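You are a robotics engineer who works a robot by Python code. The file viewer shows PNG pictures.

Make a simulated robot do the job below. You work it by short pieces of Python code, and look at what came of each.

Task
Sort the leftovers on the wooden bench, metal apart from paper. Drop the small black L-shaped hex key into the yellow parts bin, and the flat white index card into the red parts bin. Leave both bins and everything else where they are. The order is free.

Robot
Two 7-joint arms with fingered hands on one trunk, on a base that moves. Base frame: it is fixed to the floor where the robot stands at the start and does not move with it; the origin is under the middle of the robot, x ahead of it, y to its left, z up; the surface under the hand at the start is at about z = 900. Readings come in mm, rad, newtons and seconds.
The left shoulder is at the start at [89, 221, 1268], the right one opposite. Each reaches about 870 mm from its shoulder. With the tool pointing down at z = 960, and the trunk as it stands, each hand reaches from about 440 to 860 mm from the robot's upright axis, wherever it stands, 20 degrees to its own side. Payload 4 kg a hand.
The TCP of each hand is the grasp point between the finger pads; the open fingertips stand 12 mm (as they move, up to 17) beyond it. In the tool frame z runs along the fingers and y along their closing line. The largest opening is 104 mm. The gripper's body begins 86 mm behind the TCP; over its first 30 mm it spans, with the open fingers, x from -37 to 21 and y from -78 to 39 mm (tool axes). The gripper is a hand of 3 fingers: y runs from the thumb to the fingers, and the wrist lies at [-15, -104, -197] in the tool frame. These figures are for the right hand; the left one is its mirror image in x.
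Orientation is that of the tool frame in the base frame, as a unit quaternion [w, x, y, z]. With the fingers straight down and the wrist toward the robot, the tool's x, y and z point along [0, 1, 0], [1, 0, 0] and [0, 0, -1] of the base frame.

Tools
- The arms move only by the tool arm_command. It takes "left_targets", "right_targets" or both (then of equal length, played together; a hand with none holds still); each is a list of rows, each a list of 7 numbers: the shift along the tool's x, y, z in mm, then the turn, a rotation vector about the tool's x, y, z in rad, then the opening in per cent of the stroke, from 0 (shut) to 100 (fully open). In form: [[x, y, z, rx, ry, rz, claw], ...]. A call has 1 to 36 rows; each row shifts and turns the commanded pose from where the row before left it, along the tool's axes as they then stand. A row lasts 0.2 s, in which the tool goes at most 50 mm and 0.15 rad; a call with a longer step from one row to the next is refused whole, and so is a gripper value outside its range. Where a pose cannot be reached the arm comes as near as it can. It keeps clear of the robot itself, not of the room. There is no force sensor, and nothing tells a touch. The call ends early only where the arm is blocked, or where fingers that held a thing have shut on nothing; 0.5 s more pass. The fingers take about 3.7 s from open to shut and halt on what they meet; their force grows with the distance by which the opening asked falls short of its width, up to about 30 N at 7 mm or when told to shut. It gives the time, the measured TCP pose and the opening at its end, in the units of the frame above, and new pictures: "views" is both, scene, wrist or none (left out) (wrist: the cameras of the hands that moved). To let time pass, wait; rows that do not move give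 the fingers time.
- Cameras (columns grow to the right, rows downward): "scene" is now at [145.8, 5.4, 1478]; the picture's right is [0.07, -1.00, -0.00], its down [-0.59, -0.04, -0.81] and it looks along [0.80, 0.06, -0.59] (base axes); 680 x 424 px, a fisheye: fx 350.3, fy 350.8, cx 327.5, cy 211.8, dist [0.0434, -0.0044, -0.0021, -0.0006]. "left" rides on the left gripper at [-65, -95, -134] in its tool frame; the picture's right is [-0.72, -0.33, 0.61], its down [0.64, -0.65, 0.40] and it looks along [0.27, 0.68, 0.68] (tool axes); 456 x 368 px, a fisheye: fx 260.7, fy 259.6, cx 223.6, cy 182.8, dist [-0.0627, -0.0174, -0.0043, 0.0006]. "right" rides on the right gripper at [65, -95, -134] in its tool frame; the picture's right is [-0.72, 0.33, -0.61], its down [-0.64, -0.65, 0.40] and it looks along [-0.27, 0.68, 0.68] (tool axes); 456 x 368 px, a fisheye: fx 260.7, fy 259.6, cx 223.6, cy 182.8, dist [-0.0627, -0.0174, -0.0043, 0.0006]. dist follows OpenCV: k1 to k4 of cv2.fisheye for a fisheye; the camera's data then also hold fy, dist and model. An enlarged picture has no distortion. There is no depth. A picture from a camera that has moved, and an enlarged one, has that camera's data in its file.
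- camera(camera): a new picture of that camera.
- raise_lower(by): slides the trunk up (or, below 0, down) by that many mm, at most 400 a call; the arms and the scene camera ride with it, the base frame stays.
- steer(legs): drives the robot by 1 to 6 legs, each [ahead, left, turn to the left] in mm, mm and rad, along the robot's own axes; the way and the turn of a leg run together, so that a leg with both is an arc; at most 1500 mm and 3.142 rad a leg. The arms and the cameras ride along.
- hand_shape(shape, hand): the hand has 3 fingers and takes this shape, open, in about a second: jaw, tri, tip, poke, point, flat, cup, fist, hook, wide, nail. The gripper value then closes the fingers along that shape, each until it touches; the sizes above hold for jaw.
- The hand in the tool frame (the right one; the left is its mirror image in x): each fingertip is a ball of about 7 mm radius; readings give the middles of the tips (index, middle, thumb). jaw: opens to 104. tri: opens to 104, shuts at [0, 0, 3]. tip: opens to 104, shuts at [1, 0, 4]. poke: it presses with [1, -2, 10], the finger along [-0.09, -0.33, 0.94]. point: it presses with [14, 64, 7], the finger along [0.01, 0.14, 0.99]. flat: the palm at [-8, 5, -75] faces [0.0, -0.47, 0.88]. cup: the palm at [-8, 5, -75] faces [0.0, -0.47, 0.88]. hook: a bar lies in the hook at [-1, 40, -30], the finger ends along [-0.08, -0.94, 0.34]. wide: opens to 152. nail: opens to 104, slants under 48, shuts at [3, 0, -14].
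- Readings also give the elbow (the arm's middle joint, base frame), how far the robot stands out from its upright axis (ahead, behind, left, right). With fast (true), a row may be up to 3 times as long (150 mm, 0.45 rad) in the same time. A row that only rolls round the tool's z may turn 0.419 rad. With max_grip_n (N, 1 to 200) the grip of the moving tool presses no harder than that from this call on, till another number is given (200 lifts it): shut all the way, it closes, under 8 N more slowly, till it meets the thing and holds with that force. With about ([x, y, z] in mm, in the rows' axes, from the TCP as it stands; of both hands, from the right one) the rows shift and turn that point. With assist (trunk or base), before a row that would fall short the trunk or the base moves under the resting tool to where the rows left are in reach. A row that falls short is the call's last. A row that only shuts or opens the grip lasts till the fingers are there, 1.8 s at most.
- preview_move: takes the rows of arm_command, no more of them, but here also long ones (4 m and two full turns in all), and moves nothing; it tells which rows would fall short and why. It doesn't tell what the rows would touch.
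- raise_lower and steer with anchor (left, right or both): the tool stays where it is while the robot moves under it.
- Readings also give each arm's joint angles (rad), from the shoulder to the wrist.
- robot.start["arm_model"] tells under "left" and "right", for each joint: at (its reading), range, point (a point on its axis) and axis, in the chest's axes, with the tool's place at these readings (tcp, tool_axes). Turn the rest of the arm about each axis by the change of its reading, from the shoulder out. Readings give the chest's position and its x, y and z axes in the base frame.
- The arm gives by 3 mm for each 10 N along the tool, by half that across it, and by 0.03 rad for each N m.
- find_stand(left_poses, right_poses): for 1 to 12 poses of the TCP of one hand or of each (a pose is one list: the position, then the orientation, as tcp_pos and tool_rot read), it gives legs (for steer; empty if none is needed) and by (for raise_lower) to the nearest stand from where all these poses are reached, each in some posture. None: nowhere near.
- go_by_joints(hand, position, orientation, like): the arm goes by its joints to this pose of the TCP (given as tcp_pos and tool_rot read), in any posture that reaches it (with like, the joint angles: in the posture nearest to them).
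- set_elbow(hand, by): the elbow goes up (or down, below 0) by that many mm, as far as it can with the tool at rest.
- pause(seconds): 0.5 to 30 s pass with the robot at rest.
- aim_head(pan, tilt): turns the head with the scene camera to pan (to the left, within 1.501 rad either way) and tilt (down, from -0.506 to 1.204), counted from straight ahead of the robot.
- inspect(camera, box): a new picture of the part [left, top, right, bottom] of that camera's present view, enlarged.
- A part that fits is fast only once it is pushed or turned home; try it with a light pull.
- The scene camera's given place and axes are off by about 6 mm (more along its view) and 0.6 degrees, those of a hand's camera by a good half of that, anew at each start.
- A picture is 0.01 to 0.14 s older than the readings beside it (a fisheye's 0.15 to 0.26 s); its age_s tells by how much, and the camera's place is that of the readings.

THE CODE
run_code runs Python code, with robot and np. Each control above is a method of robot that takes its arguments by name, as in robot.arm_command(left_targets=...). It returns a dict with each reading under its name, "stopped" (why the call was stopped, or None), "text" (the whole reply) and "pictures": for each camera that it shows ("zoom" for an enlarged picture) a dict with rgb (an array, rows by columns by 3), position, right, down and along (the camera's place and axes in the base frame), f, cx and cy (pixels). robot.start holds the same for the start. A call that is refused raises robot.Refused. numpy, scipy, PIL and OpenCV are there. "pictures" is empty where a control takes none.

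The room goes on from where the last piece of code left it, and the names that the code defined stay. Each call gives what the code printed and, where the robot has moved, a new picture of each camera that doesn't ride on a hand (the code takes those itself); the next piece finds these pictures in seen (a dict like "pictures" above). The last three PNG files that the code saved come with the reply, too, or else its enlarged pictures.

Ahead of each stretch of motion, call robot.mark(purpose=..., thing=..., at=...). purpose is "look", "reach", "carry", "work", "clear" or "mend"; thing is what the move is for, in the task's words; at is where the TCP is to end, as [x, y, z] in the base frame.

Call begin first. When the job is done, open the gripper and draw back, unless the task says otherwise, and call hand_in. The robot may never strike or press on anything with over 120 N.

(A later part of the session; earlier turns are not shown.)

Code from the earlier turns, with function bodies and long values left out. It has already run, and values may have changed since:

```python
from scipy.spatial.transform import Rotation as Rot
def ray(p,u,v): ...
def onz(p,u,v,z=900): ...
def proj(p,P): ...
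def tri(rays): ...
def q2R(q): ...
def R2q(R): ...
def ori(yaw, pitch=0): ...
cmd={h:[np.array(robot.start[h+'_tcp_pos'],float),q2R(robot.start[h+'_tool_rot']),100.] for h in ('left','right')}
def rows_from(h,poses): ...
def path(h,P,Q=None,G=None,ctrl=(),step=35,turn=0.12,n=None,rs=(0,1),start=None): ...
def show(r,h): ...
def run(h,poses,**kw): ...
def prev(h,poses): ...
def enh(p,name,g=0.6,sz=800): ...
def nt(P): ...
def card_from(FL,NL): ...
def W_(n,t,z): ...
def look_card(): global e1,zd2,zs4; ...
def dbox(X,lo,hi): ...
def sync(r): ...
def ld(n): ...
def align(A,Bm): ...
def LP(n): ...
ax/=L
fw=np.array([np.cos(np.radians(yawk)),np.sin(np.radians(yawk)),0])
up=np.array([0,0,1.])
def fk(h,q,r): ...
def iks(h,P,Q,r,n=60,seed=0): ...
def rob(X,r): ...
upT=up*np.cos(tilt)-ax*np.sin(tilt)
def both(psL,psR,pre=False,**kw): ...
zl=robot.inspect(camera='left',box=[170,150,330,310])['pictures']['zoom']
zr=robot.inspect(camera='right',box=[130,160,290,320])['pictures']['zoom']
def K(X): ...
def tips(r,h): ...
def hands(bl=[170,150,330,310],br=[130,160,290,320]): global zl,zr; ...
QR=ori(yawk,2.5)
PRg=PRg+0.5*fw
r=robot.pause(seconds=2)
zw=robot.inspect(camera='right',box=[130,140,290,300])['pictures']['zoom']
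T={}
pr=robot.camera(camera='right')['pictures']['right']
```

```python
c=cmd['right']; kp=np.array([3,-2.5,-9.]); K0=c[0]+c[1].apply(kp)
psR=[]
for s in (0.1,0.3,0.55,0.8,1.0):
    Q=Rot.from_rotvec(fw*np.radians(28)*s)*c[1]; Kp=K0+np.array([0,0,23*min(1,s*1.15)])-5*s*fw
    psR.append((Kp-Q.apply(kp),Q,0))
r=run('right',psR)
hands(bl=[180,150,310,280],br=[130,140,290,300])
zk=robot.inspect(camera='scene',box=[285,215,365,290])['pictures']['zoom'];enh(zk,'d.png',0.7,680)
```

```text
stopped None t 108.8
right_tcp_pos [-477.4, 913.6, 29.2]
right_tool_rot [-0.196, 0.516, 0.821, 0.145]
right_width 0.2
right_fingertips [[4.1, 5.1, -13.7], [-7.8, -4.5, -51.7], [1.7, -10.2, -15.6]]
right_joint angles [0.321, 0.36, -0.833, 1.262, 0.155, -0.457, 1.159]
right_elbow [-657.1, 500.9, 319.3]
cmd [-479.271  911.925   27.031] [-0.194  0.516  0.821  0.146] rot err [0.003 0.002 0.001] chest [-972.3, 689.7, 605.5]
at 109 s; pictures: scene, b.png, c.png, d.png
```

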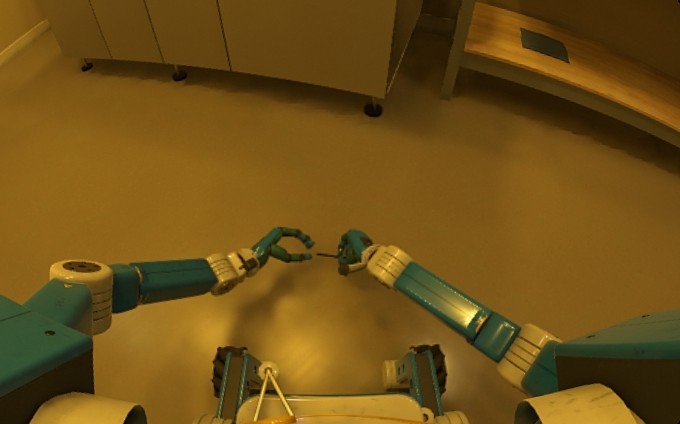

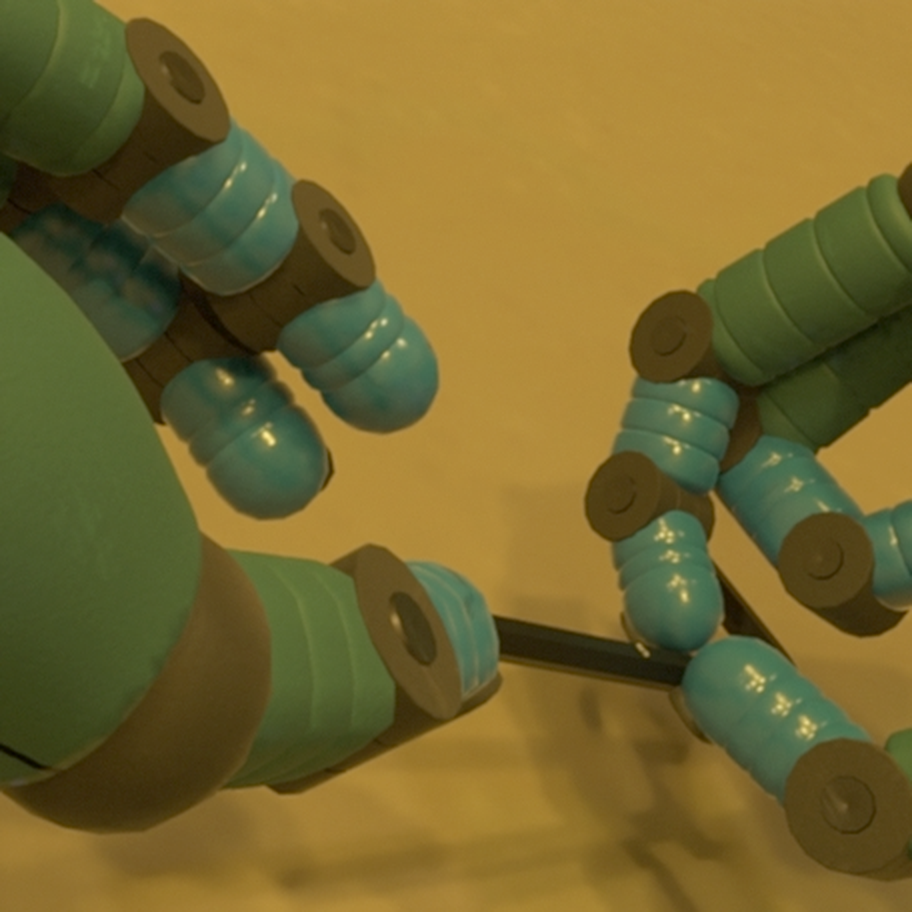

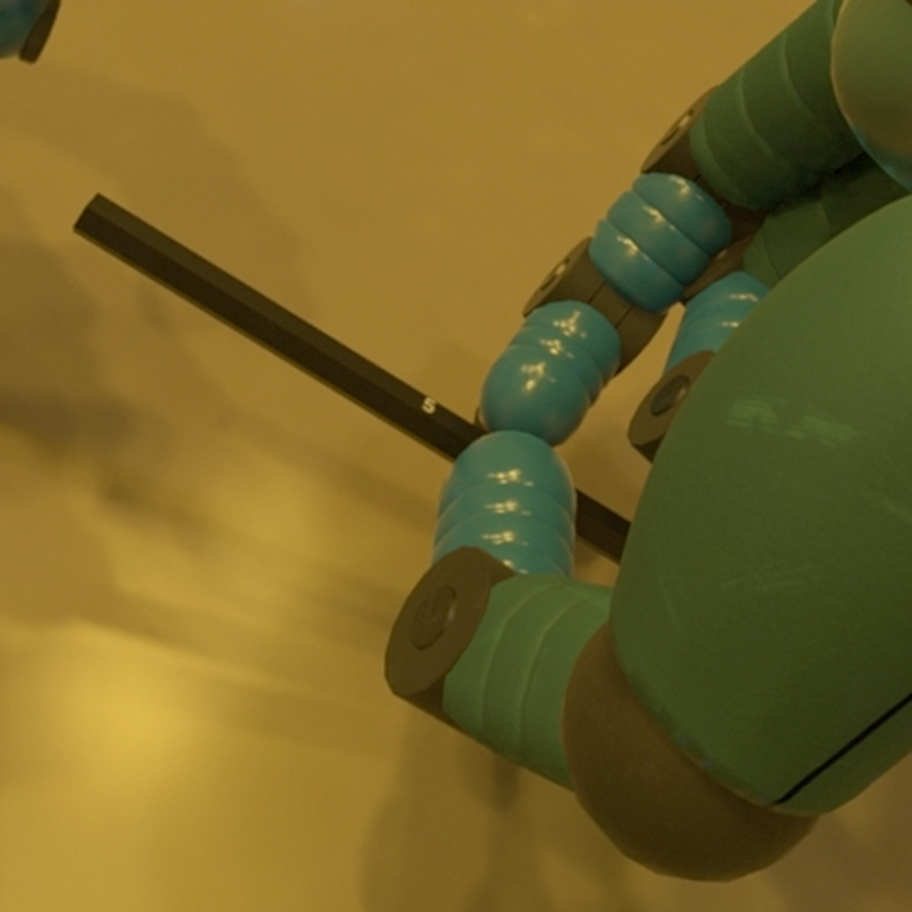

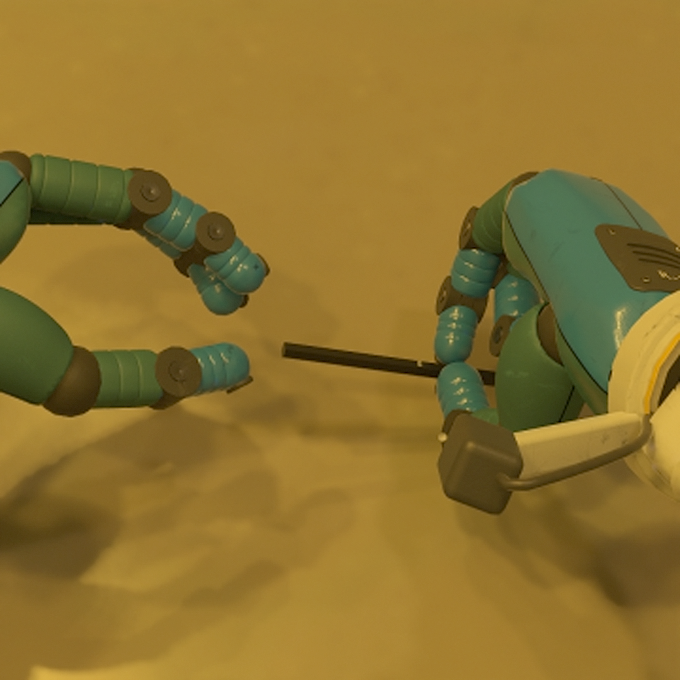

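```python
def camR(p): return np.array([p['right'],p['down'],p['along']]).T
def moved(X,pa,pb): return pb['position']+camR(pb)@(camR(pa).T@(X-pa['position']))
def onray(p,uv,X): o,d=ray(p,*uv); return o+d*((X-o)@d)
E=moved(onray(zw,(44,103.5),T['end']),zw,zr); M=moved(onray(zw,(215,202.5),T['5'])-[0,0,2.5],zw,zr)
d=(E-M)/np.linalg.norm(E-M); print(K(E),K(M),K(E)-K(M),np.degrees(np.arcsin(d[2])))
zq=robot.inspect(camera='right',box=[60,70,250,260])['pictures']['zoom']; enh(zq,'a.png',0.7,912)
print([K(t) for t in tips(r,'left')],[proj(zq,t)*2 for t in tips(r,'left')],[proj(zk,t) for t in tips(r,'left')],proj(zk,E),proj(zk,M))
```

```text
[-3.484 62.948 59.184] [-0.629 19.661 42.186] [-2.855 43.287 16.998] 21.396712583256075
[array([13.893, 75.317, 81.84 ]), array([15.466, 81.846, 65.684]), array([-16.713,  79.913,  74.315])] [array([459.965, 341.867]), array([434.456, 403.853]), array([310.006, 479.784])] [array([229.224, 248.031]), array([211.895, 268.462]), array([211.629, 341.239])] [266.881 328.755] [396.808 347.695]
at 109 s; pictures: a.png
```

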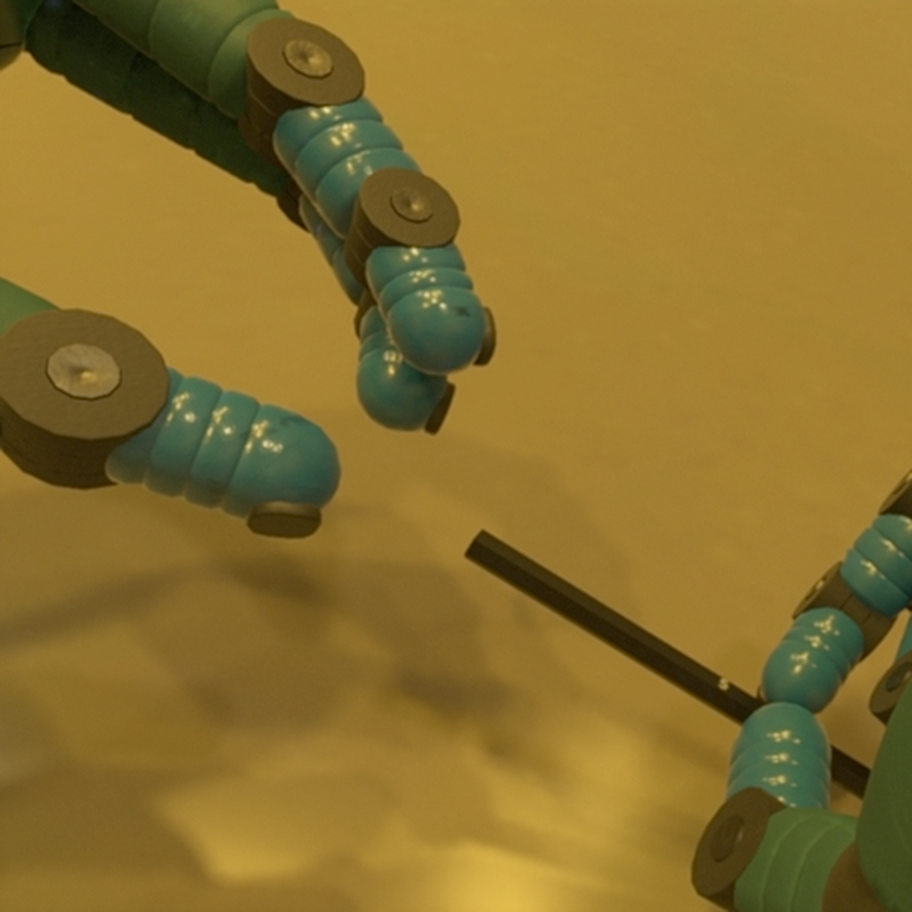

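```python
T={}
for n,q_,s_,l_ in [('Lidx',(437,327),(241,271),(383,377)),('Lmid',(400,387),(222,295),(270,464)),('Lth',(286,463),(228,364),None),('end',(474,544),(284,350),None),('5',(724,685),(420,363),(642,650)),('Ridx',(800,674),(453,345),(674,603))]:
    X,e=tri([ray(zq,q_[0]/2,q_[1]/2),ray(zk,*s_)]); s=f'{n} RS {K(X)} {e[0]:.1f}'; T[n]=X
    if l_:
        X,e=tri([ray(zq,q_[0]/2,q_[1]/2),ray(zl,l_[0]/2,l_[1]/2)]); s+=f'  RL {K(X)} {e[0]:.1f}'
        X,e=tri([ray(zk,*s_),ray(zl,l_[0]/2,l_[1]/2)]); s+=f'  SL {K(X)} {e[0]:.1f}'
    print(s)
```

```text
Lidx RS [-1.198 69.793 94.539] 0.9  RL [10.794 76.163 87.804] 1.7  SL [ 9.054 72.932 85.225] 5.3
Lmid RS [-2.44  76.192 82.023] 1.4  RL [10.871 83.634 73.484] 1.9  SL [ 9.502 79.857 69.697] 5.9
Lth RS [-30.077  72.64   88.792] 2.4
end RS [-17.107  55.827  72.828] 1.6
5 RS [-28.552  13.245  82.739] 0.8  RL [ 0.798 18.234 47.493] 3.2  SL [ 0.85  12.563 42.077] 6.3
Ridx RS [-21.114   4.043  80.986] 2.1  RL [ 8.823  7.18  47.186] 2.9  SL [ 8.195  1.581 42.053] 6.6
at 109 s; pictures: none, as the robot has not moved
```

```python
c=cmd['left']; PLg=c[0]+3.2*fw-44.7*ax-29*up
ps=path('left',PLg,c[1],13,ctrl=[PLg+38*d],n=5)
r=run('left',ps)
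hands(bl=[180,150,310,280],br=[110,120,280,290])
zk=robot.inspect(camera='scene',box=[285,215,365,290])['pictures']['zoom'];enh(zk,'d.png',0.7,680)
```

```text
stopped None t 110.4
left_tcp_pos [-493.7, 938.6, 48.0]
left_tool_rot [0.455, 0.446, 0.716, -0.286]
left_width 14.4
left_fingertips [[-9.7, 14.2, 4.0], [7.6, 14.2, 4.8], [0.2, -15.1, 3.3]]
left_joint angles [0.66, 0.429, -1.559, 0.85, 0.885, 0.524, 1.463]
left_elbow [-866.6, 1092.4, 372.3]
cmd [-492.448  939.925   46.113] [ 0.456  0.445  0.716 -0.283] rot err [ 0.006 -0.    -0.001] chest [-972.2, 689.6, 605.5]
at 110 s; pictures: scene, b.png, c.png, d.png
```

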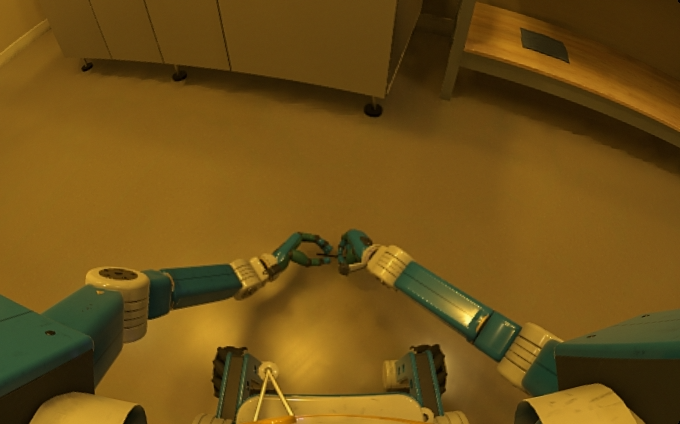

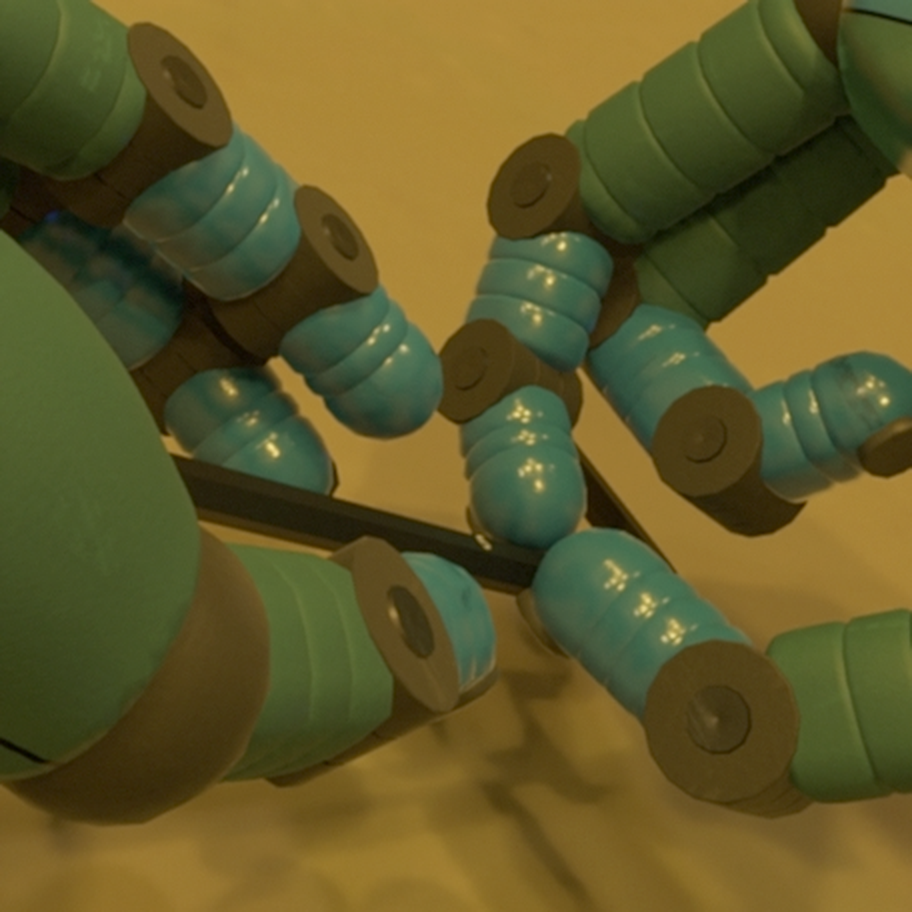

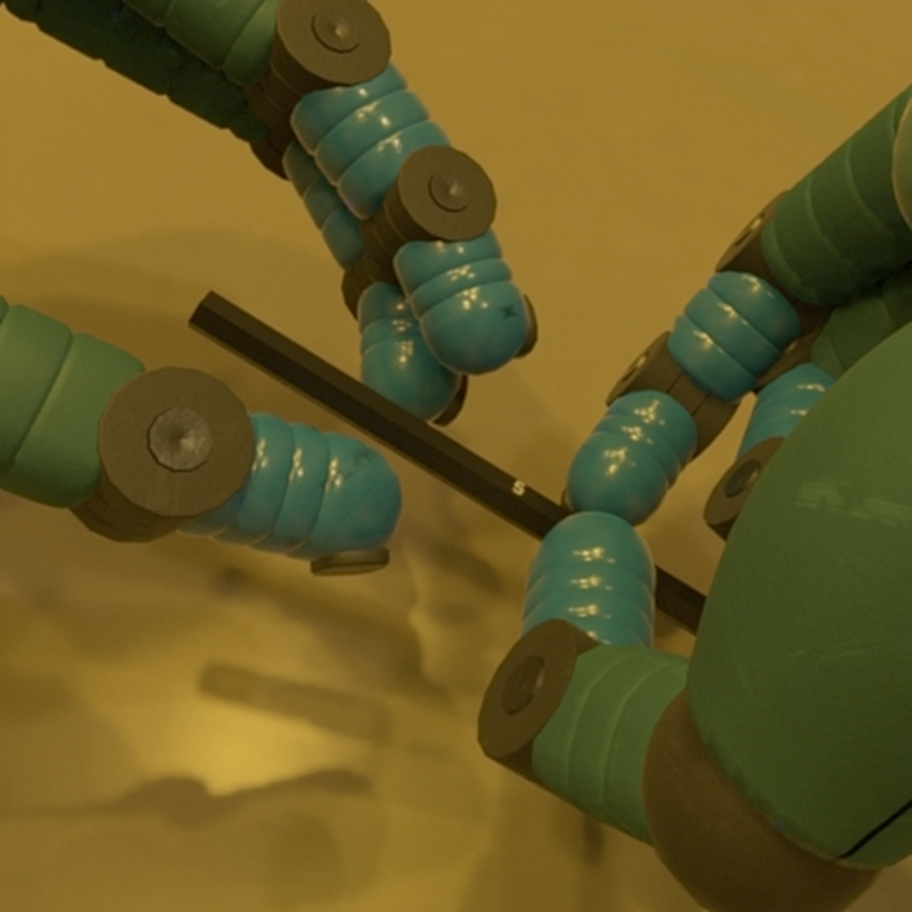

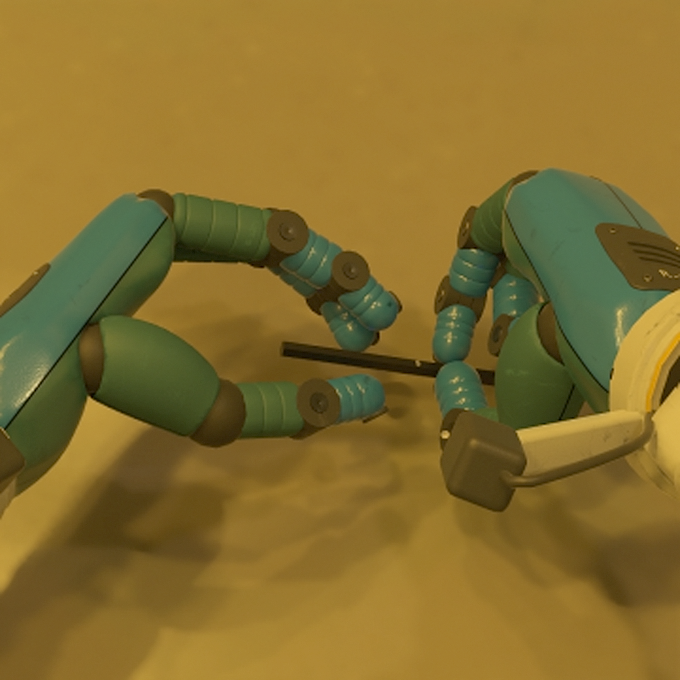

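```python
T={}
for n,l_,q_ in [('Lidx',(387,382),(474,320)),('Lmid',(276,470),(409,374)),('Lth',(433,620),(340,496)),('5',(483,542),(518,487)),('Ridx',(528,490),(617,476)),('Rth',(598,595),(592,570))]:
    X,e=tri([ray(zr,q_[0]/2,q_[1]/2),ray(zl,l_[0]/2,l_[1]/2)]); print(n,K(X),e); T[n]=X
QLm=q2R(r['left_tool_rot']); mid=(T['Lidx']+T['Lmid'])/2
A0=T['5']-2.5*upT; X=A0+d*((mid-A0)@d)
print('key rel. finger midpoint, left tool axes',QLm.inv().apply(X-mid),'from mark',(mid-A0)@d, 'thumb',QLm.inv().apply(T['Lth']-mid))
# line from the two image planes
def plane(p,a,b):
    o,d1=ray(p,a[0]/2,a[1]/2);_,d2=ray(p,b[0]/2,b[1]/2); n=np.cross(d1,d2); n/=np.linalg.norm(n); return n,n@o
n1,c1=plane(zl,(190,489),(525,570)); n2,c2=plane(zr,(201,306),(555,525))
dd=np.cross(n1,n2); dd/=np.linalg.norm(dd); X=np.linalg.solve(np.array([n1,n2,dd]),[c1,c2,dd@mid]); print(QLm.inv().apply(X-mid),QLm.inv().apply(dd),np.degrees(np.arccos(abs(n1@n2))))
```

```text
Lidx [11.342 31.425 61.344] [np.float64(1.7660278040292545), np.float64(1.7660278040292696)]
Lmid [10.778 38.895 47.402] [np.float64(2.1229759373423187), np.float64(2.1229759373425297)]
Lth [-16.59   35.569  56.185] [np.float64(2.7604316175839902), np.float64(2.7604316175839663)]
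5 [-1.151 18.025 49.26 ] [np.float64(2.4075432516208815), np.float64(2.4075432516209703)]
Ridx [ 7.243  6.79  48.348] [np.float64(2.357452123795904), np.float64(2.3574521237958486)]
Rth [-8.029  5.132 48.403] [np.float64(2.4567010979724593), np.float64(2.456701097972458)]
key rel. finger midpoint, left tool axes [  0.956 -13.238   0.954] from mark 16.881438074290593 thumb [ -1.435 -27.659  -0.968]
[-12.442 -26.584  -3.598] [ 0.206  0.036 -0.978] 12.321816442531555
at 110 s; pictures: none, as the robot has not moved
```

```python
c=cmd['left']; P=c[0]-0.9*upT-0.7*fw
r=run('left',[(P,c[1],13),(P,c[1],0)],max_grip_n=3.5); show(r,'right')
hands(bl=[180,150,310,280],br=[110,120,280,290])
zk=robot.inspect(camera='scene',box=[295,222,360,285])['pictures']['zoom'];enh(zk,'d.png',0.7,680)
```

```text
stopped None t 111.6
left_tcp_pos [-493.8, 938.2, 48.3]
left_tool_rot [0.455, 0.446, 0.716, -0.286]
left_width 0.0
left_fingertips [[-7.8, 3.3, 3.8], [8.7, 3.6, 4.4], [-0.3, -7.2, 3.2]]
left_joint angles [0.66, 0.424, -1.562, 0.838, 0.883, 0.531, 1.47]
left_elbow [-865.7, 1087.3, 371.3]
cmd [-493.244  939.956   45.297] [ 0.456  0.445  0.716 -0.283] rot err [ 0.006 -0.    -0.001] chest [-972.2, 689.6, 605.5]
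stopped None t 111.6
right_tcp_pos [-477.1, 913.3, 28.5]
right_tool_rot [-0.195, 0.517, 0.821, 0.144]
right_width 0.2
right_fingertips [[4.1, 5.1, -13.7], [-7.8, -4.5, -51.7], [1.7, -10.2, -15.6]]
right_joint angles [0.323, 0.361, -0.833, 1.264, 0.155, -0.461, 1.159]
right_elbow [-657.1, 500.9, 319.3]
cmd [-479.271  911.925   27.031] [-0.194  0.516  0.821  0.146] rot err [ 0.003 -0.001  0.002] chest [-972.2, 689.6, 605.5]
at 112 s; pictures: scene, b.png, c.png, d.png
```

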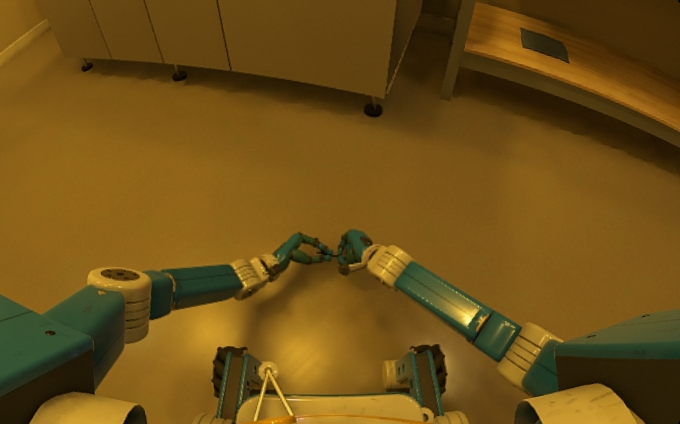

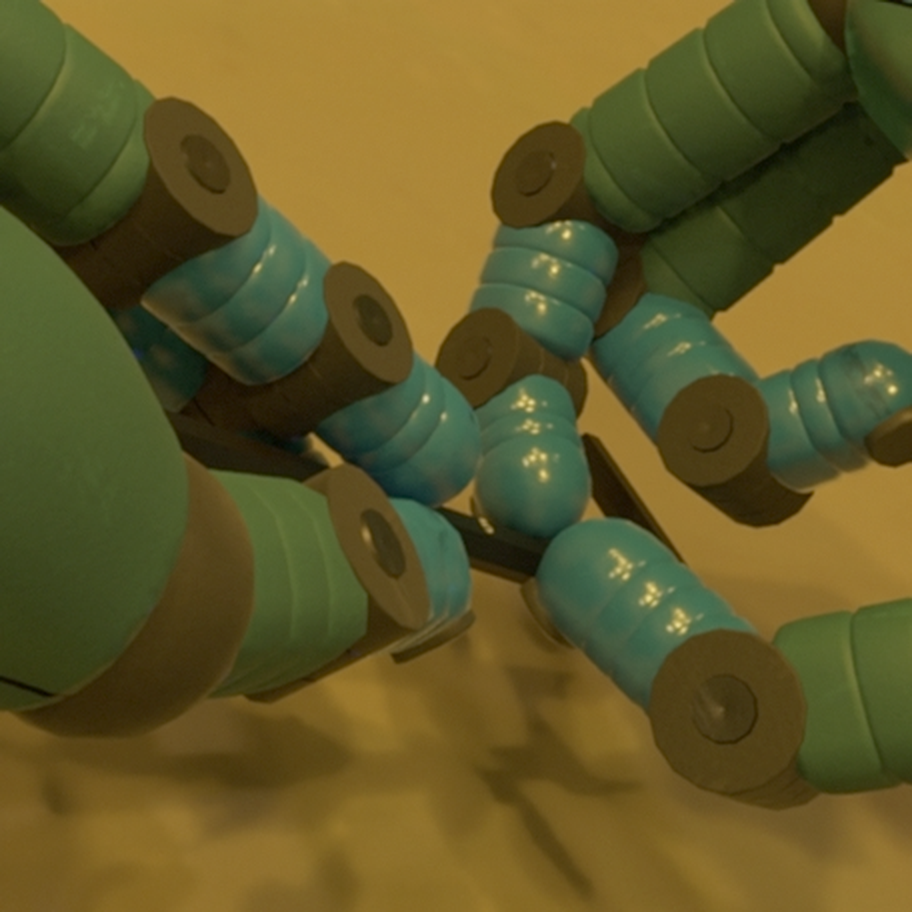

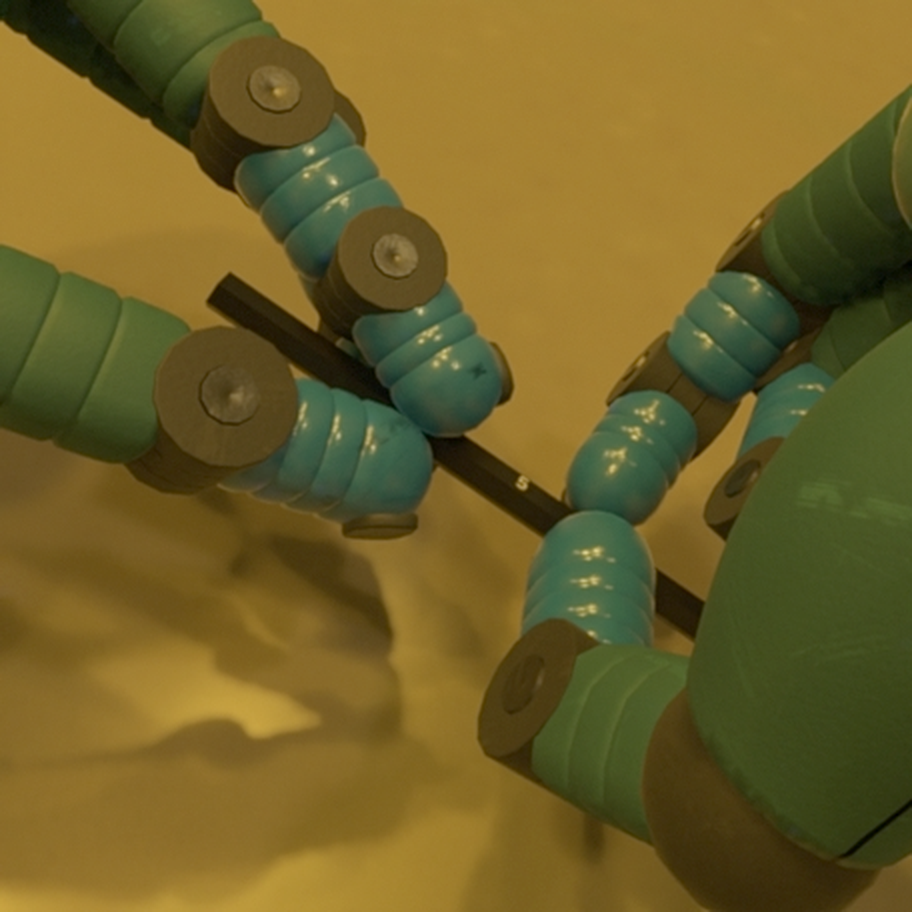

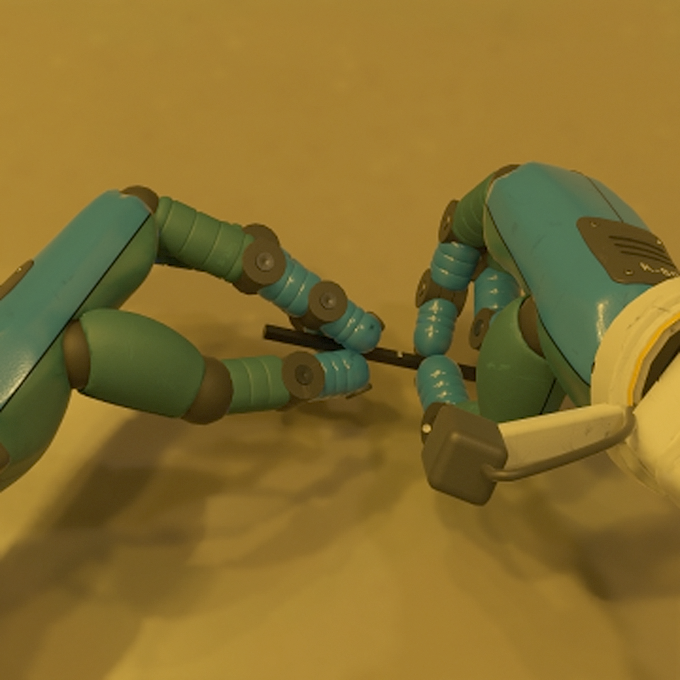

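```python
c=cmd['right']; back=-c[1].apply([0,0,1])
r=run('right',[(c[0],c[1],14),(c[0]+6*back,c[1],18),(c[0]+18*back,c[1],22),(c[0]+30*back,c[1],26)]); show(r,'left')
hands(bl=[180,150,310,280],br=[110,150,280,320])
zk=robot.inspect(camera='scene',box=[295,222,360,285])['pictures']['zoom'];enh(zk,'d.png',0.7,680)
```

```text
stopped None t 113.5
right_tcp_pos [-471.9, 900.8, 53.9]
right_tool_rot [-0.195, 0.517, 0.821, 0.144]
right_width 27.3
right_fingertips [[1.7, 20.9, -12.8], [-8.4, -4.4, -46.6], [1.9, -22.1, -15.8]]
right_joint angles [0.304, 0.435, -0.822, 1.396, 0.195, -0.529, 1.15]
right_elbow [-649.8, 477.9, 325.0]
cmd [-474.207  898.732   53.495] [-0.194  0.516  0.821  0.146] rot err [ 0.003 -0.001  0.002] chest [-972.2, 689.5, 605.5]
stopped None t 113.5
left_tcp_pos [-493.8, 938.4, 48.2]
left_tool_rot [0.455, 0.446, 0.716, -0.286]
left_width 0.0
left_fingertips [[-7.8, -1.1, 3.4], [8.4, 2.3, 4.2], [1.8, -4.3, 1.4]]
left_joint angles [0.66, 0.424, -1.562, 0.838, 0.883, 0.531, 1.47]
left_elbow [-865.7, 1087.3, 371.3]
cmd [-493.244  939.956   45.297] [ 0.456  0.445  0.716 -0.283] rot err [ 0.006 -0.    -0.001] chest [-972.2, 689.5, 605.5]
at 114 s; pictures: scene, b.png, c.png, d.png
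```

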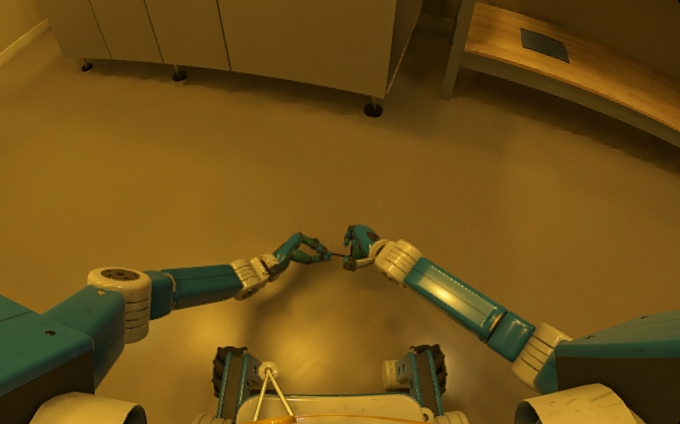

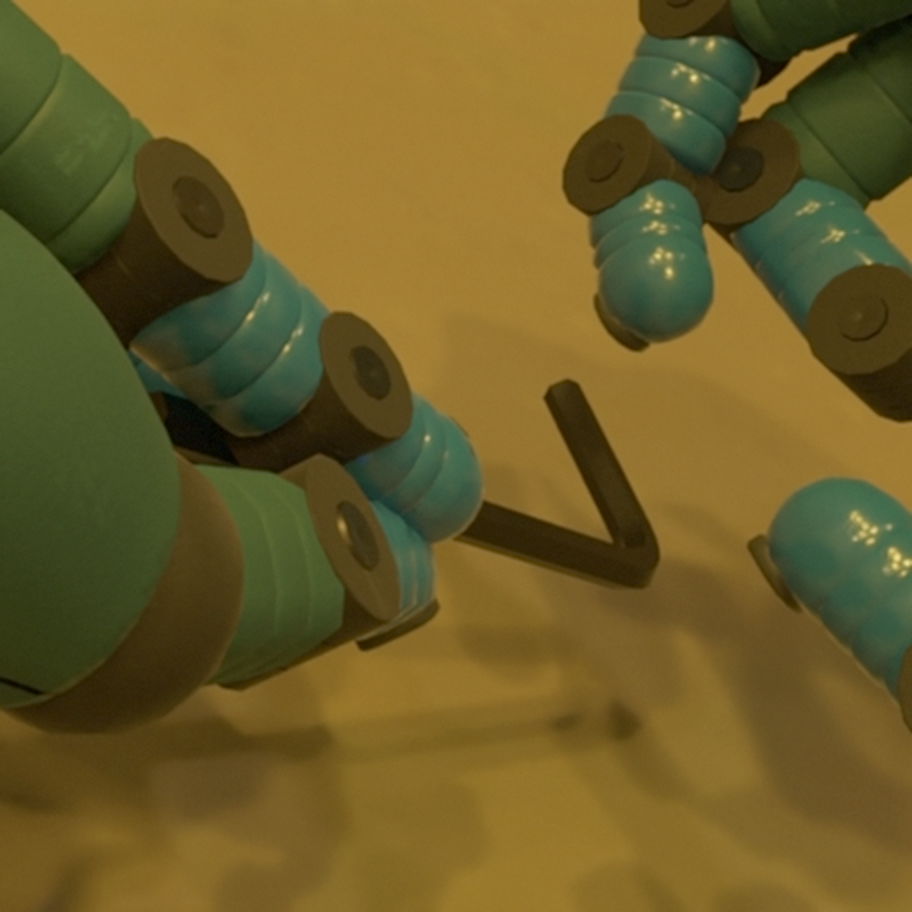

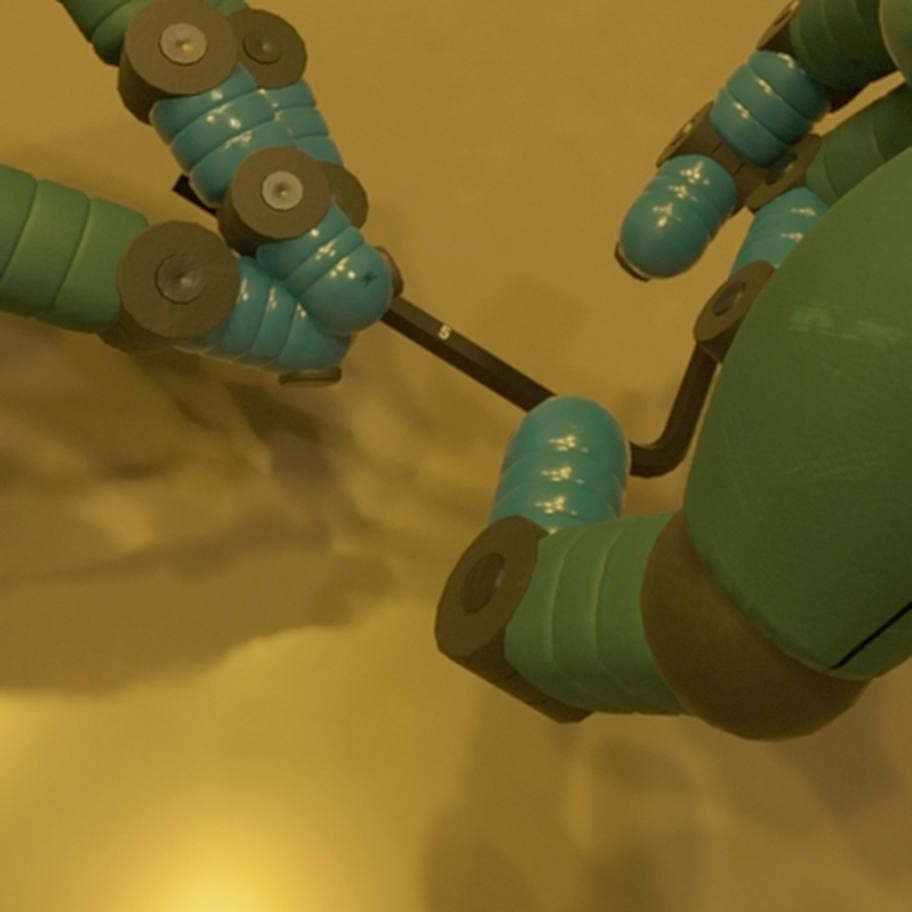

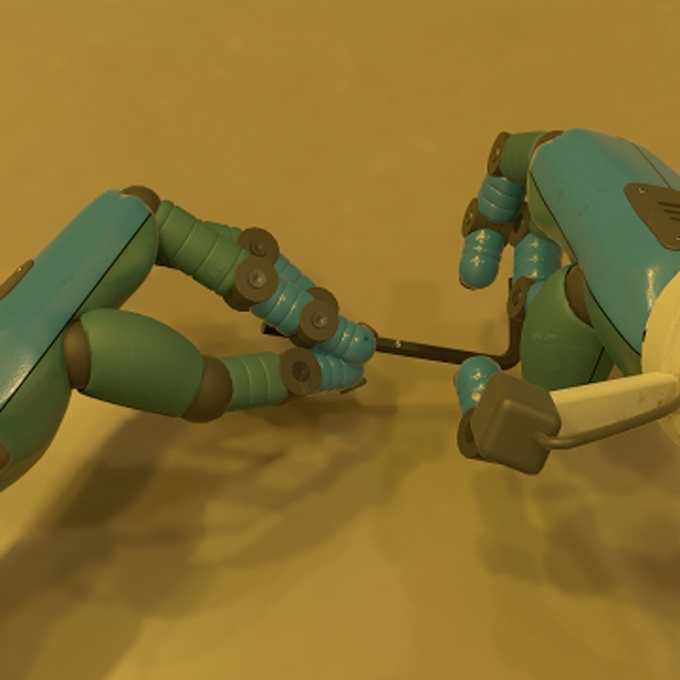

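```python
zl_a=zl
for i in range(2):
    r=robot.pause(seconds=1.5); print(r['time'],r['left_fingertips'],r['left_width'])
hands(bl=[180,150,310,280],br=[110,150,280,320])
zk=robot.inspect(camera='scene',box=[295,222,360,285])['pictures']['zoom'];enh(zk,'d.png',0.7,680)
```

```text
115.0 [[-7.8, -1.1, 3.4], [8.4, 2.3, 4.2], [1.8, -4.3, 1.4]] 0.0
116.5 [[-7.8, -1.1, 3.4], [8.4, 2.3, 4.2], [1.8, -4.3, 1.4]] 0.0
at 117 s; pictures: scene, b.png, c.png, d.png
```

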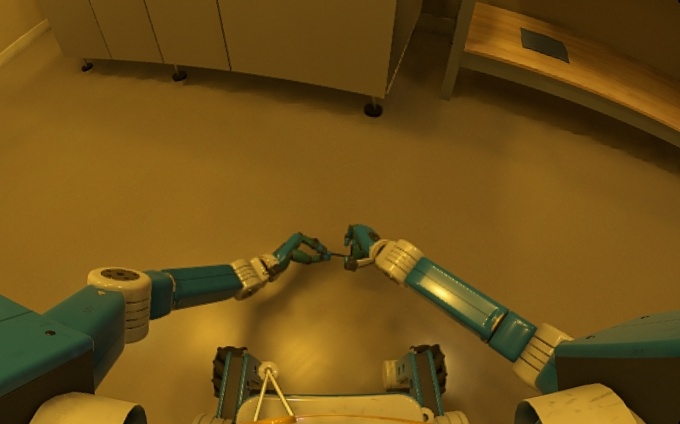

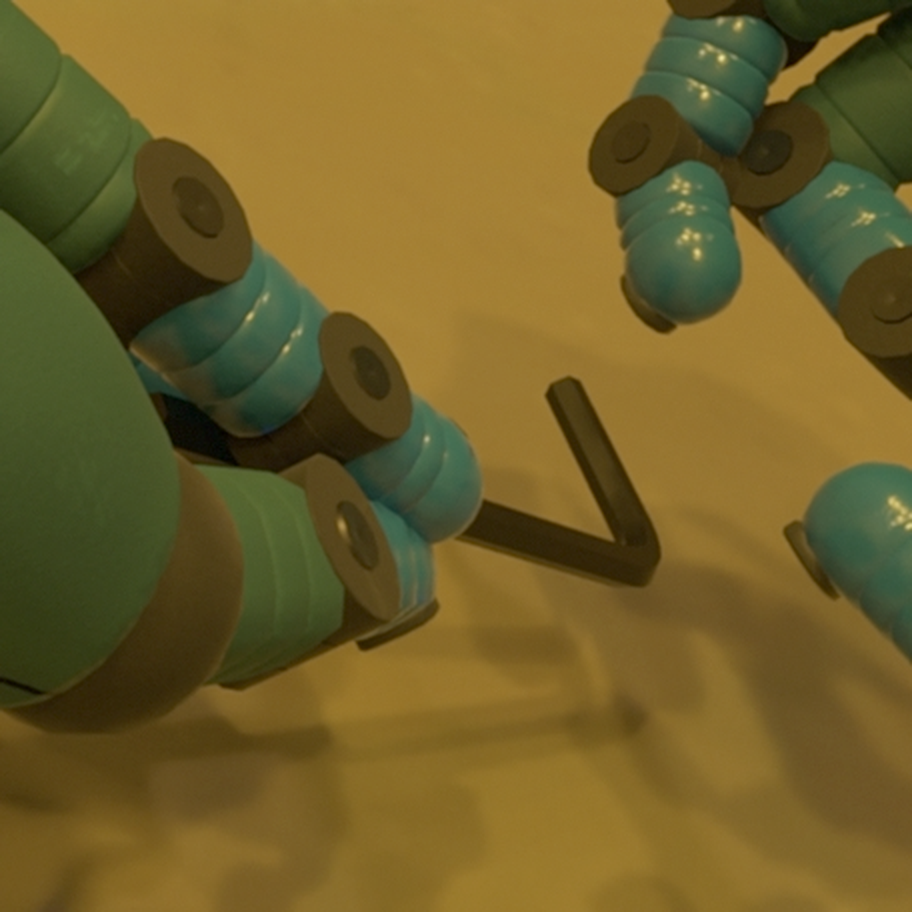

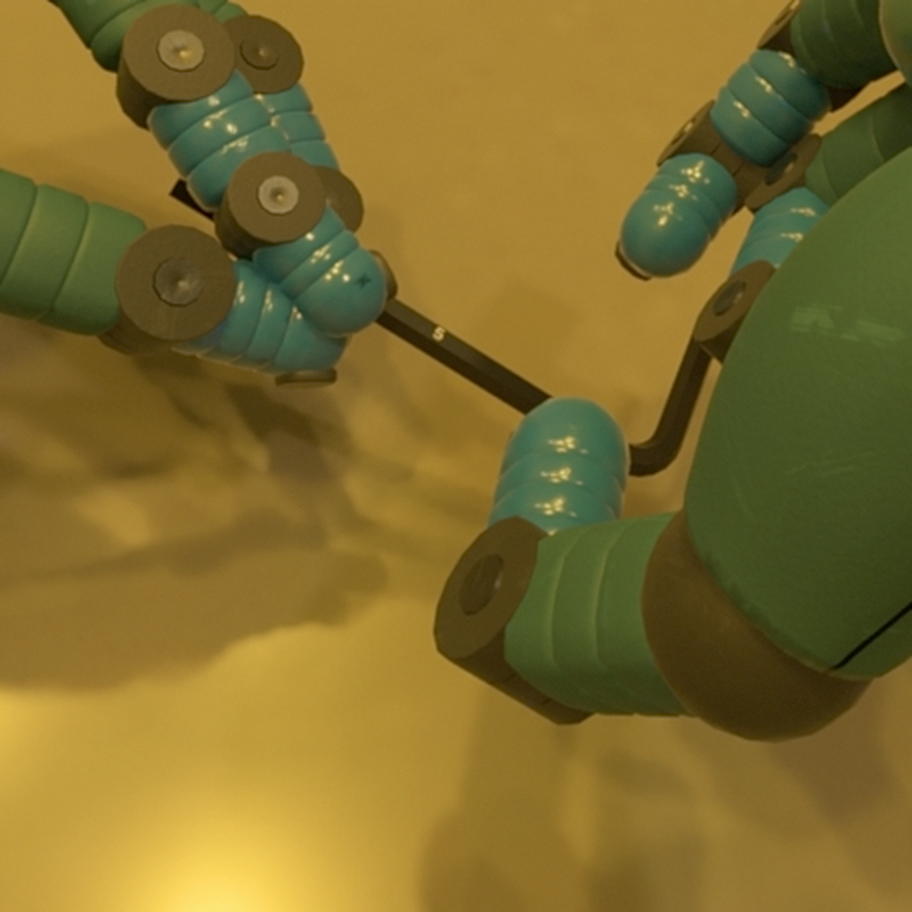

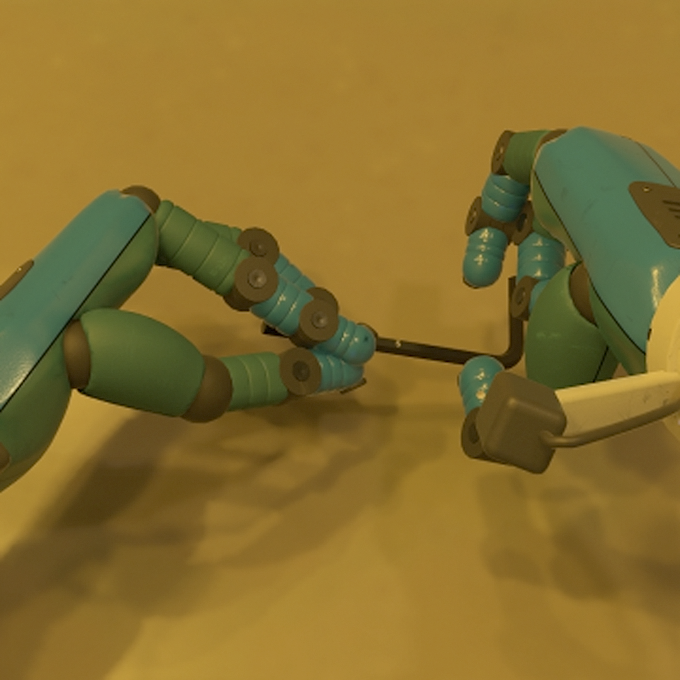

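```python
def wor(X,r):
    x,y,hd=r['robot x, y, heading']; return Rot.from_euler('z',hd).apply(np.array(X,float))+[x,y,0]
hd=np.degrees(r['robot x, y, heading'][2])
robot.mark(purpose='carry',thing='hex key',at=[490,145,990])
PLt=wor([490,125,480],r); PRt=wor([480,-290,480],r)
cl,cr=cmd['left'],cmd['right']
N=22
psL=[(cl[0],cl[1],0)]*2+path('left',PLt,ori(hd-15,25),0,ctrl=[cl[0]+[0,0,160]+30*ax],n=N-2,rs=(0.08,1))
psR=path('right',PRt,ori(hd,15),60,ctrl=[cr[0]+220*back],n=N)
print(np.max([np.linalg.norm(x[:3]) for x in rows_from('left',psL)]),np.max([np.linalg.norm(x[3:6]) for x in rows_from('left',psL)]))
pv=both(psL,psR,pre=True)
if 'every row is in reach' in pv['text']:
    r=both(psL,psR)
    zl=robot.inspect(camera='left',box=[180,150,310,280])['pictures']['zoom']; enh(zl,'b.png',0.7,912)
```

```text
29.82608276546399 0.0798791574849002
left hand would fall short: row 21, 22 (row 21: joint 4 at its end (1 is at the shoulder); short by 9.0 mm and 0.017 rad; another posture of the arm reaches the last pose; with assist the robot looks for a place from which the rows are in reach)
left fingertips at the last pose, as now bent (base frame): [[-596.0, 1016.0, 478.0], [-597.0, 1033.0, 479.0], [-602.0, 1025.0, 477.0]]
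right fingertips at the last pose, as now bent (base frame): [[-401.0, 661.0, 499.0], [-426.0, 637.0, 525.0], [-438.0, 642.0, 489.0]]
at 117 s; pictures: scene
```

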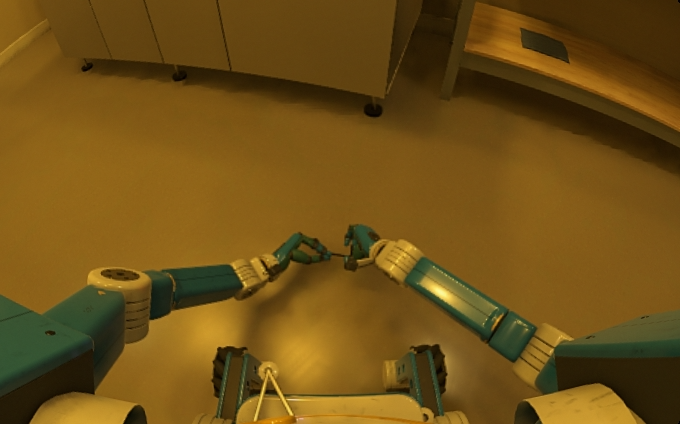

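```python
PLt=wor([575,115,480],r); PRt=wor([520,-290,480],r)
psL=[(cl[0],cl[1],0)]*2+path('left',PLt,ori(hd-15,25),0,ctrl=[cl[0]+[0,0,160]+30*ax],n=N-2,rs=(0.08,1))
psR=path('right',PRt,ori(hd,15),60,ctrl=[cr[0]+220*back],n=N)
pv=both(psL,psR,pre=True)
if 'every row is in reach' in pv['text']:
    r=both(psL,psR)
    zl=robot.inspect(camera='left',box=[180,150,310,280])['pictures']['zoom']; enh(zl,'b.png',0.7,912)
```

```text
every row is in reach
left fingertips at the last pose, as now bent (base frame): [[-516.0, 1046.0, 478.0], [-517.0, 1063.0, 479.0], [-522.0, 1055.0, 477.0]]
right fingertips at the last pose, as now bent (base frame): [[-366.0, 679.0, 499.0], [-390.0, 655.0, 525.0], [-403.0, 660.0, 489.0]]
stopped None t 122.2
left_tcp_pos [-516.1, 1053.8, 480.5]
left_tool_rot [0.138, 0.615, 0.759, 0.167]
left_width 0.0
left_fingertips [[-9.4, -0.5, 2.4], [9.1, 3.5, 3.6], [2.0, -5.5, 2.3]]
left_joint angles [0.667, 0.834, -0.459, 2.269, 0.492, -1.358, 0.794]
left_elbow [-921.1, 1197.8, 458.3]
cmd [-517.051 1054.338  480.   ] [0.136 0.613 0.76  0.168] rot err [-0.    -0.006  0.003] chest [-972.2, 688.0, 605.9]
stopped None t 122.2
right_tcp_pos [-379.7, 669.0, 481.7]
right_tool_rot [0.068, 0.518, 0.845, 0.112]
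right_width 62.7
right_fingertips [[-0.1, 38.1, -2.8], [-8.4, -4.4, -46.6], [-0.2, -38.5, -3.7]]
right_joint angles [0.37, 1.447, -0.171, 2.351, 0.892, -1.225, 0.99]
right_elbow [-591.8, 283.1, 582.3]
cmd [-380.74   669.021  480.   ] [0.068 0.516 0.846 0.111] rot err [-0.001  0.     0.004] chest [-972.2, 688.0, 605.9]
at 122 s; pictures: scene, b.png
```

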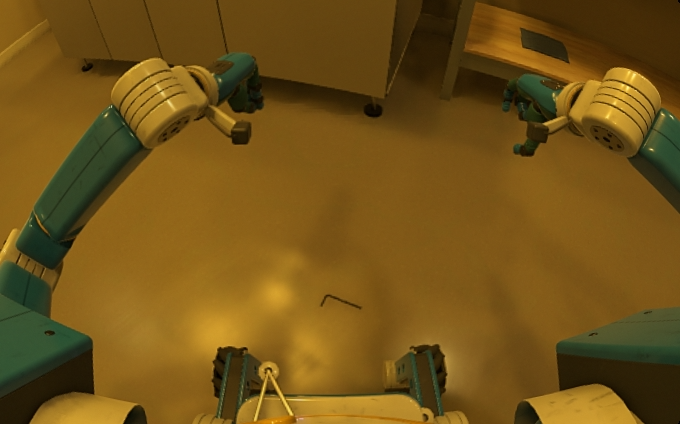

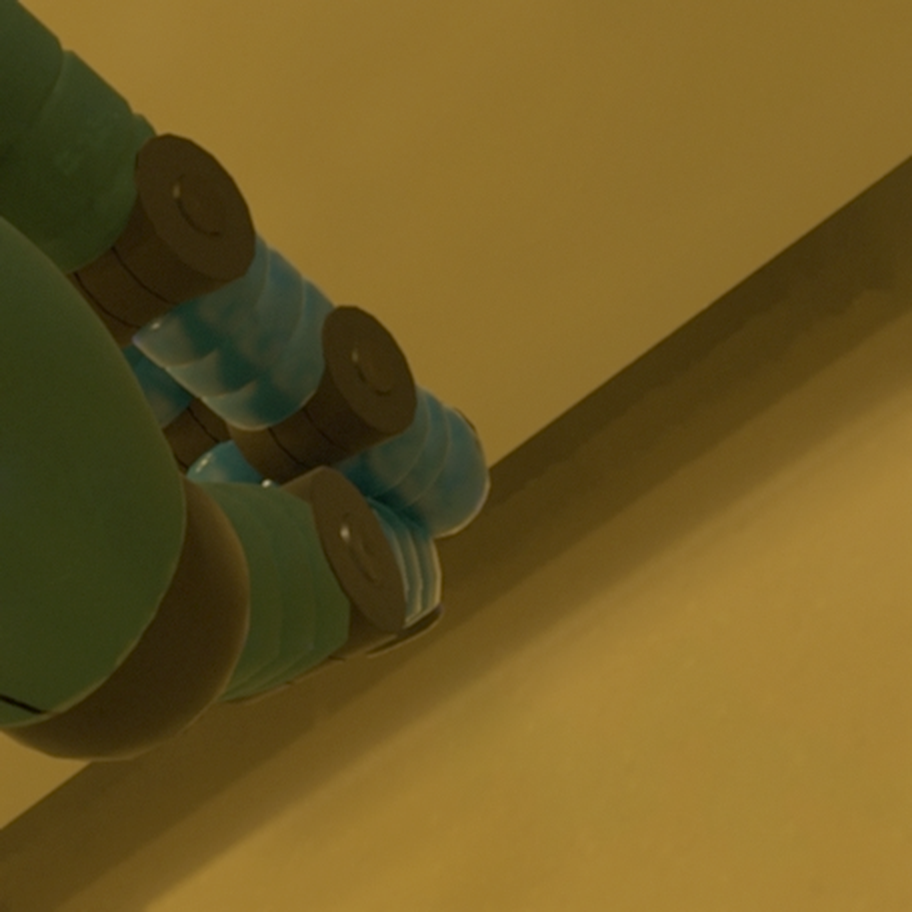

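```python
zk=robot.inspect(camera='scene',box=[305,268,377,336])['pictures']['zoom']
print(r['text'])
```

```text
time: 122.2
left_tcp_pos: [-516.1, 1053.8, 480.5]
left_tool_rot: [0.138, 0.615, 0.759, 0.167]
left_width: 0.0
left_shape: tri
left_fingertips: [[-9.4, -0.5, 2.4], [9.1, 3.5, 3.6], [2.0, -5.5, 2.3]]
left_joint angles: [0.667, 0.834, -0.459, 2.269, 0.492, -1.358, 0.794]
left_elbow: [-921.1, 1197.8, 458.3]
right_tcp_pos: [-379.7, 669.0, 481.7]
right_tool_rot: [0.068, 0.518, 0.845, 0.112]
right_width: 62.7
right_shape: nail
right_fingertips: [[-0.1, 38.1, -2.8], [-8.4, -4.4, -46.6], [-0.2, -38.5, -3.7]]
right_joint angles: [0.37, 1.447, -0.171, 2.351, 0.892, -1.225, 0.99]
right_elbow: [-591.8, 283.1, 582.3]
left joints allow a turn about the tool's z of: [4.014, -0.873]
right joints allow a turn about the tool's z of: [1.92, -3.84]
trunk travel left (down, up): [-21.0, 919.0]
robot x, y, heading: [-975.8, 689.1, 0.475]
stands out: [607.0, 320.0, 506.0, 608.0]
chest position: [-972.2, 688.0, 605.9]
chest axes: [[0.8885, 0.4589, -0.0021], [-0.4589, 0.8885, 0.0006], [0.0021, 0.0004, 1.0]]
head pan, tilt: [-0.002, 0.951]
at 122 s; pictures: 246_zoom.png
```

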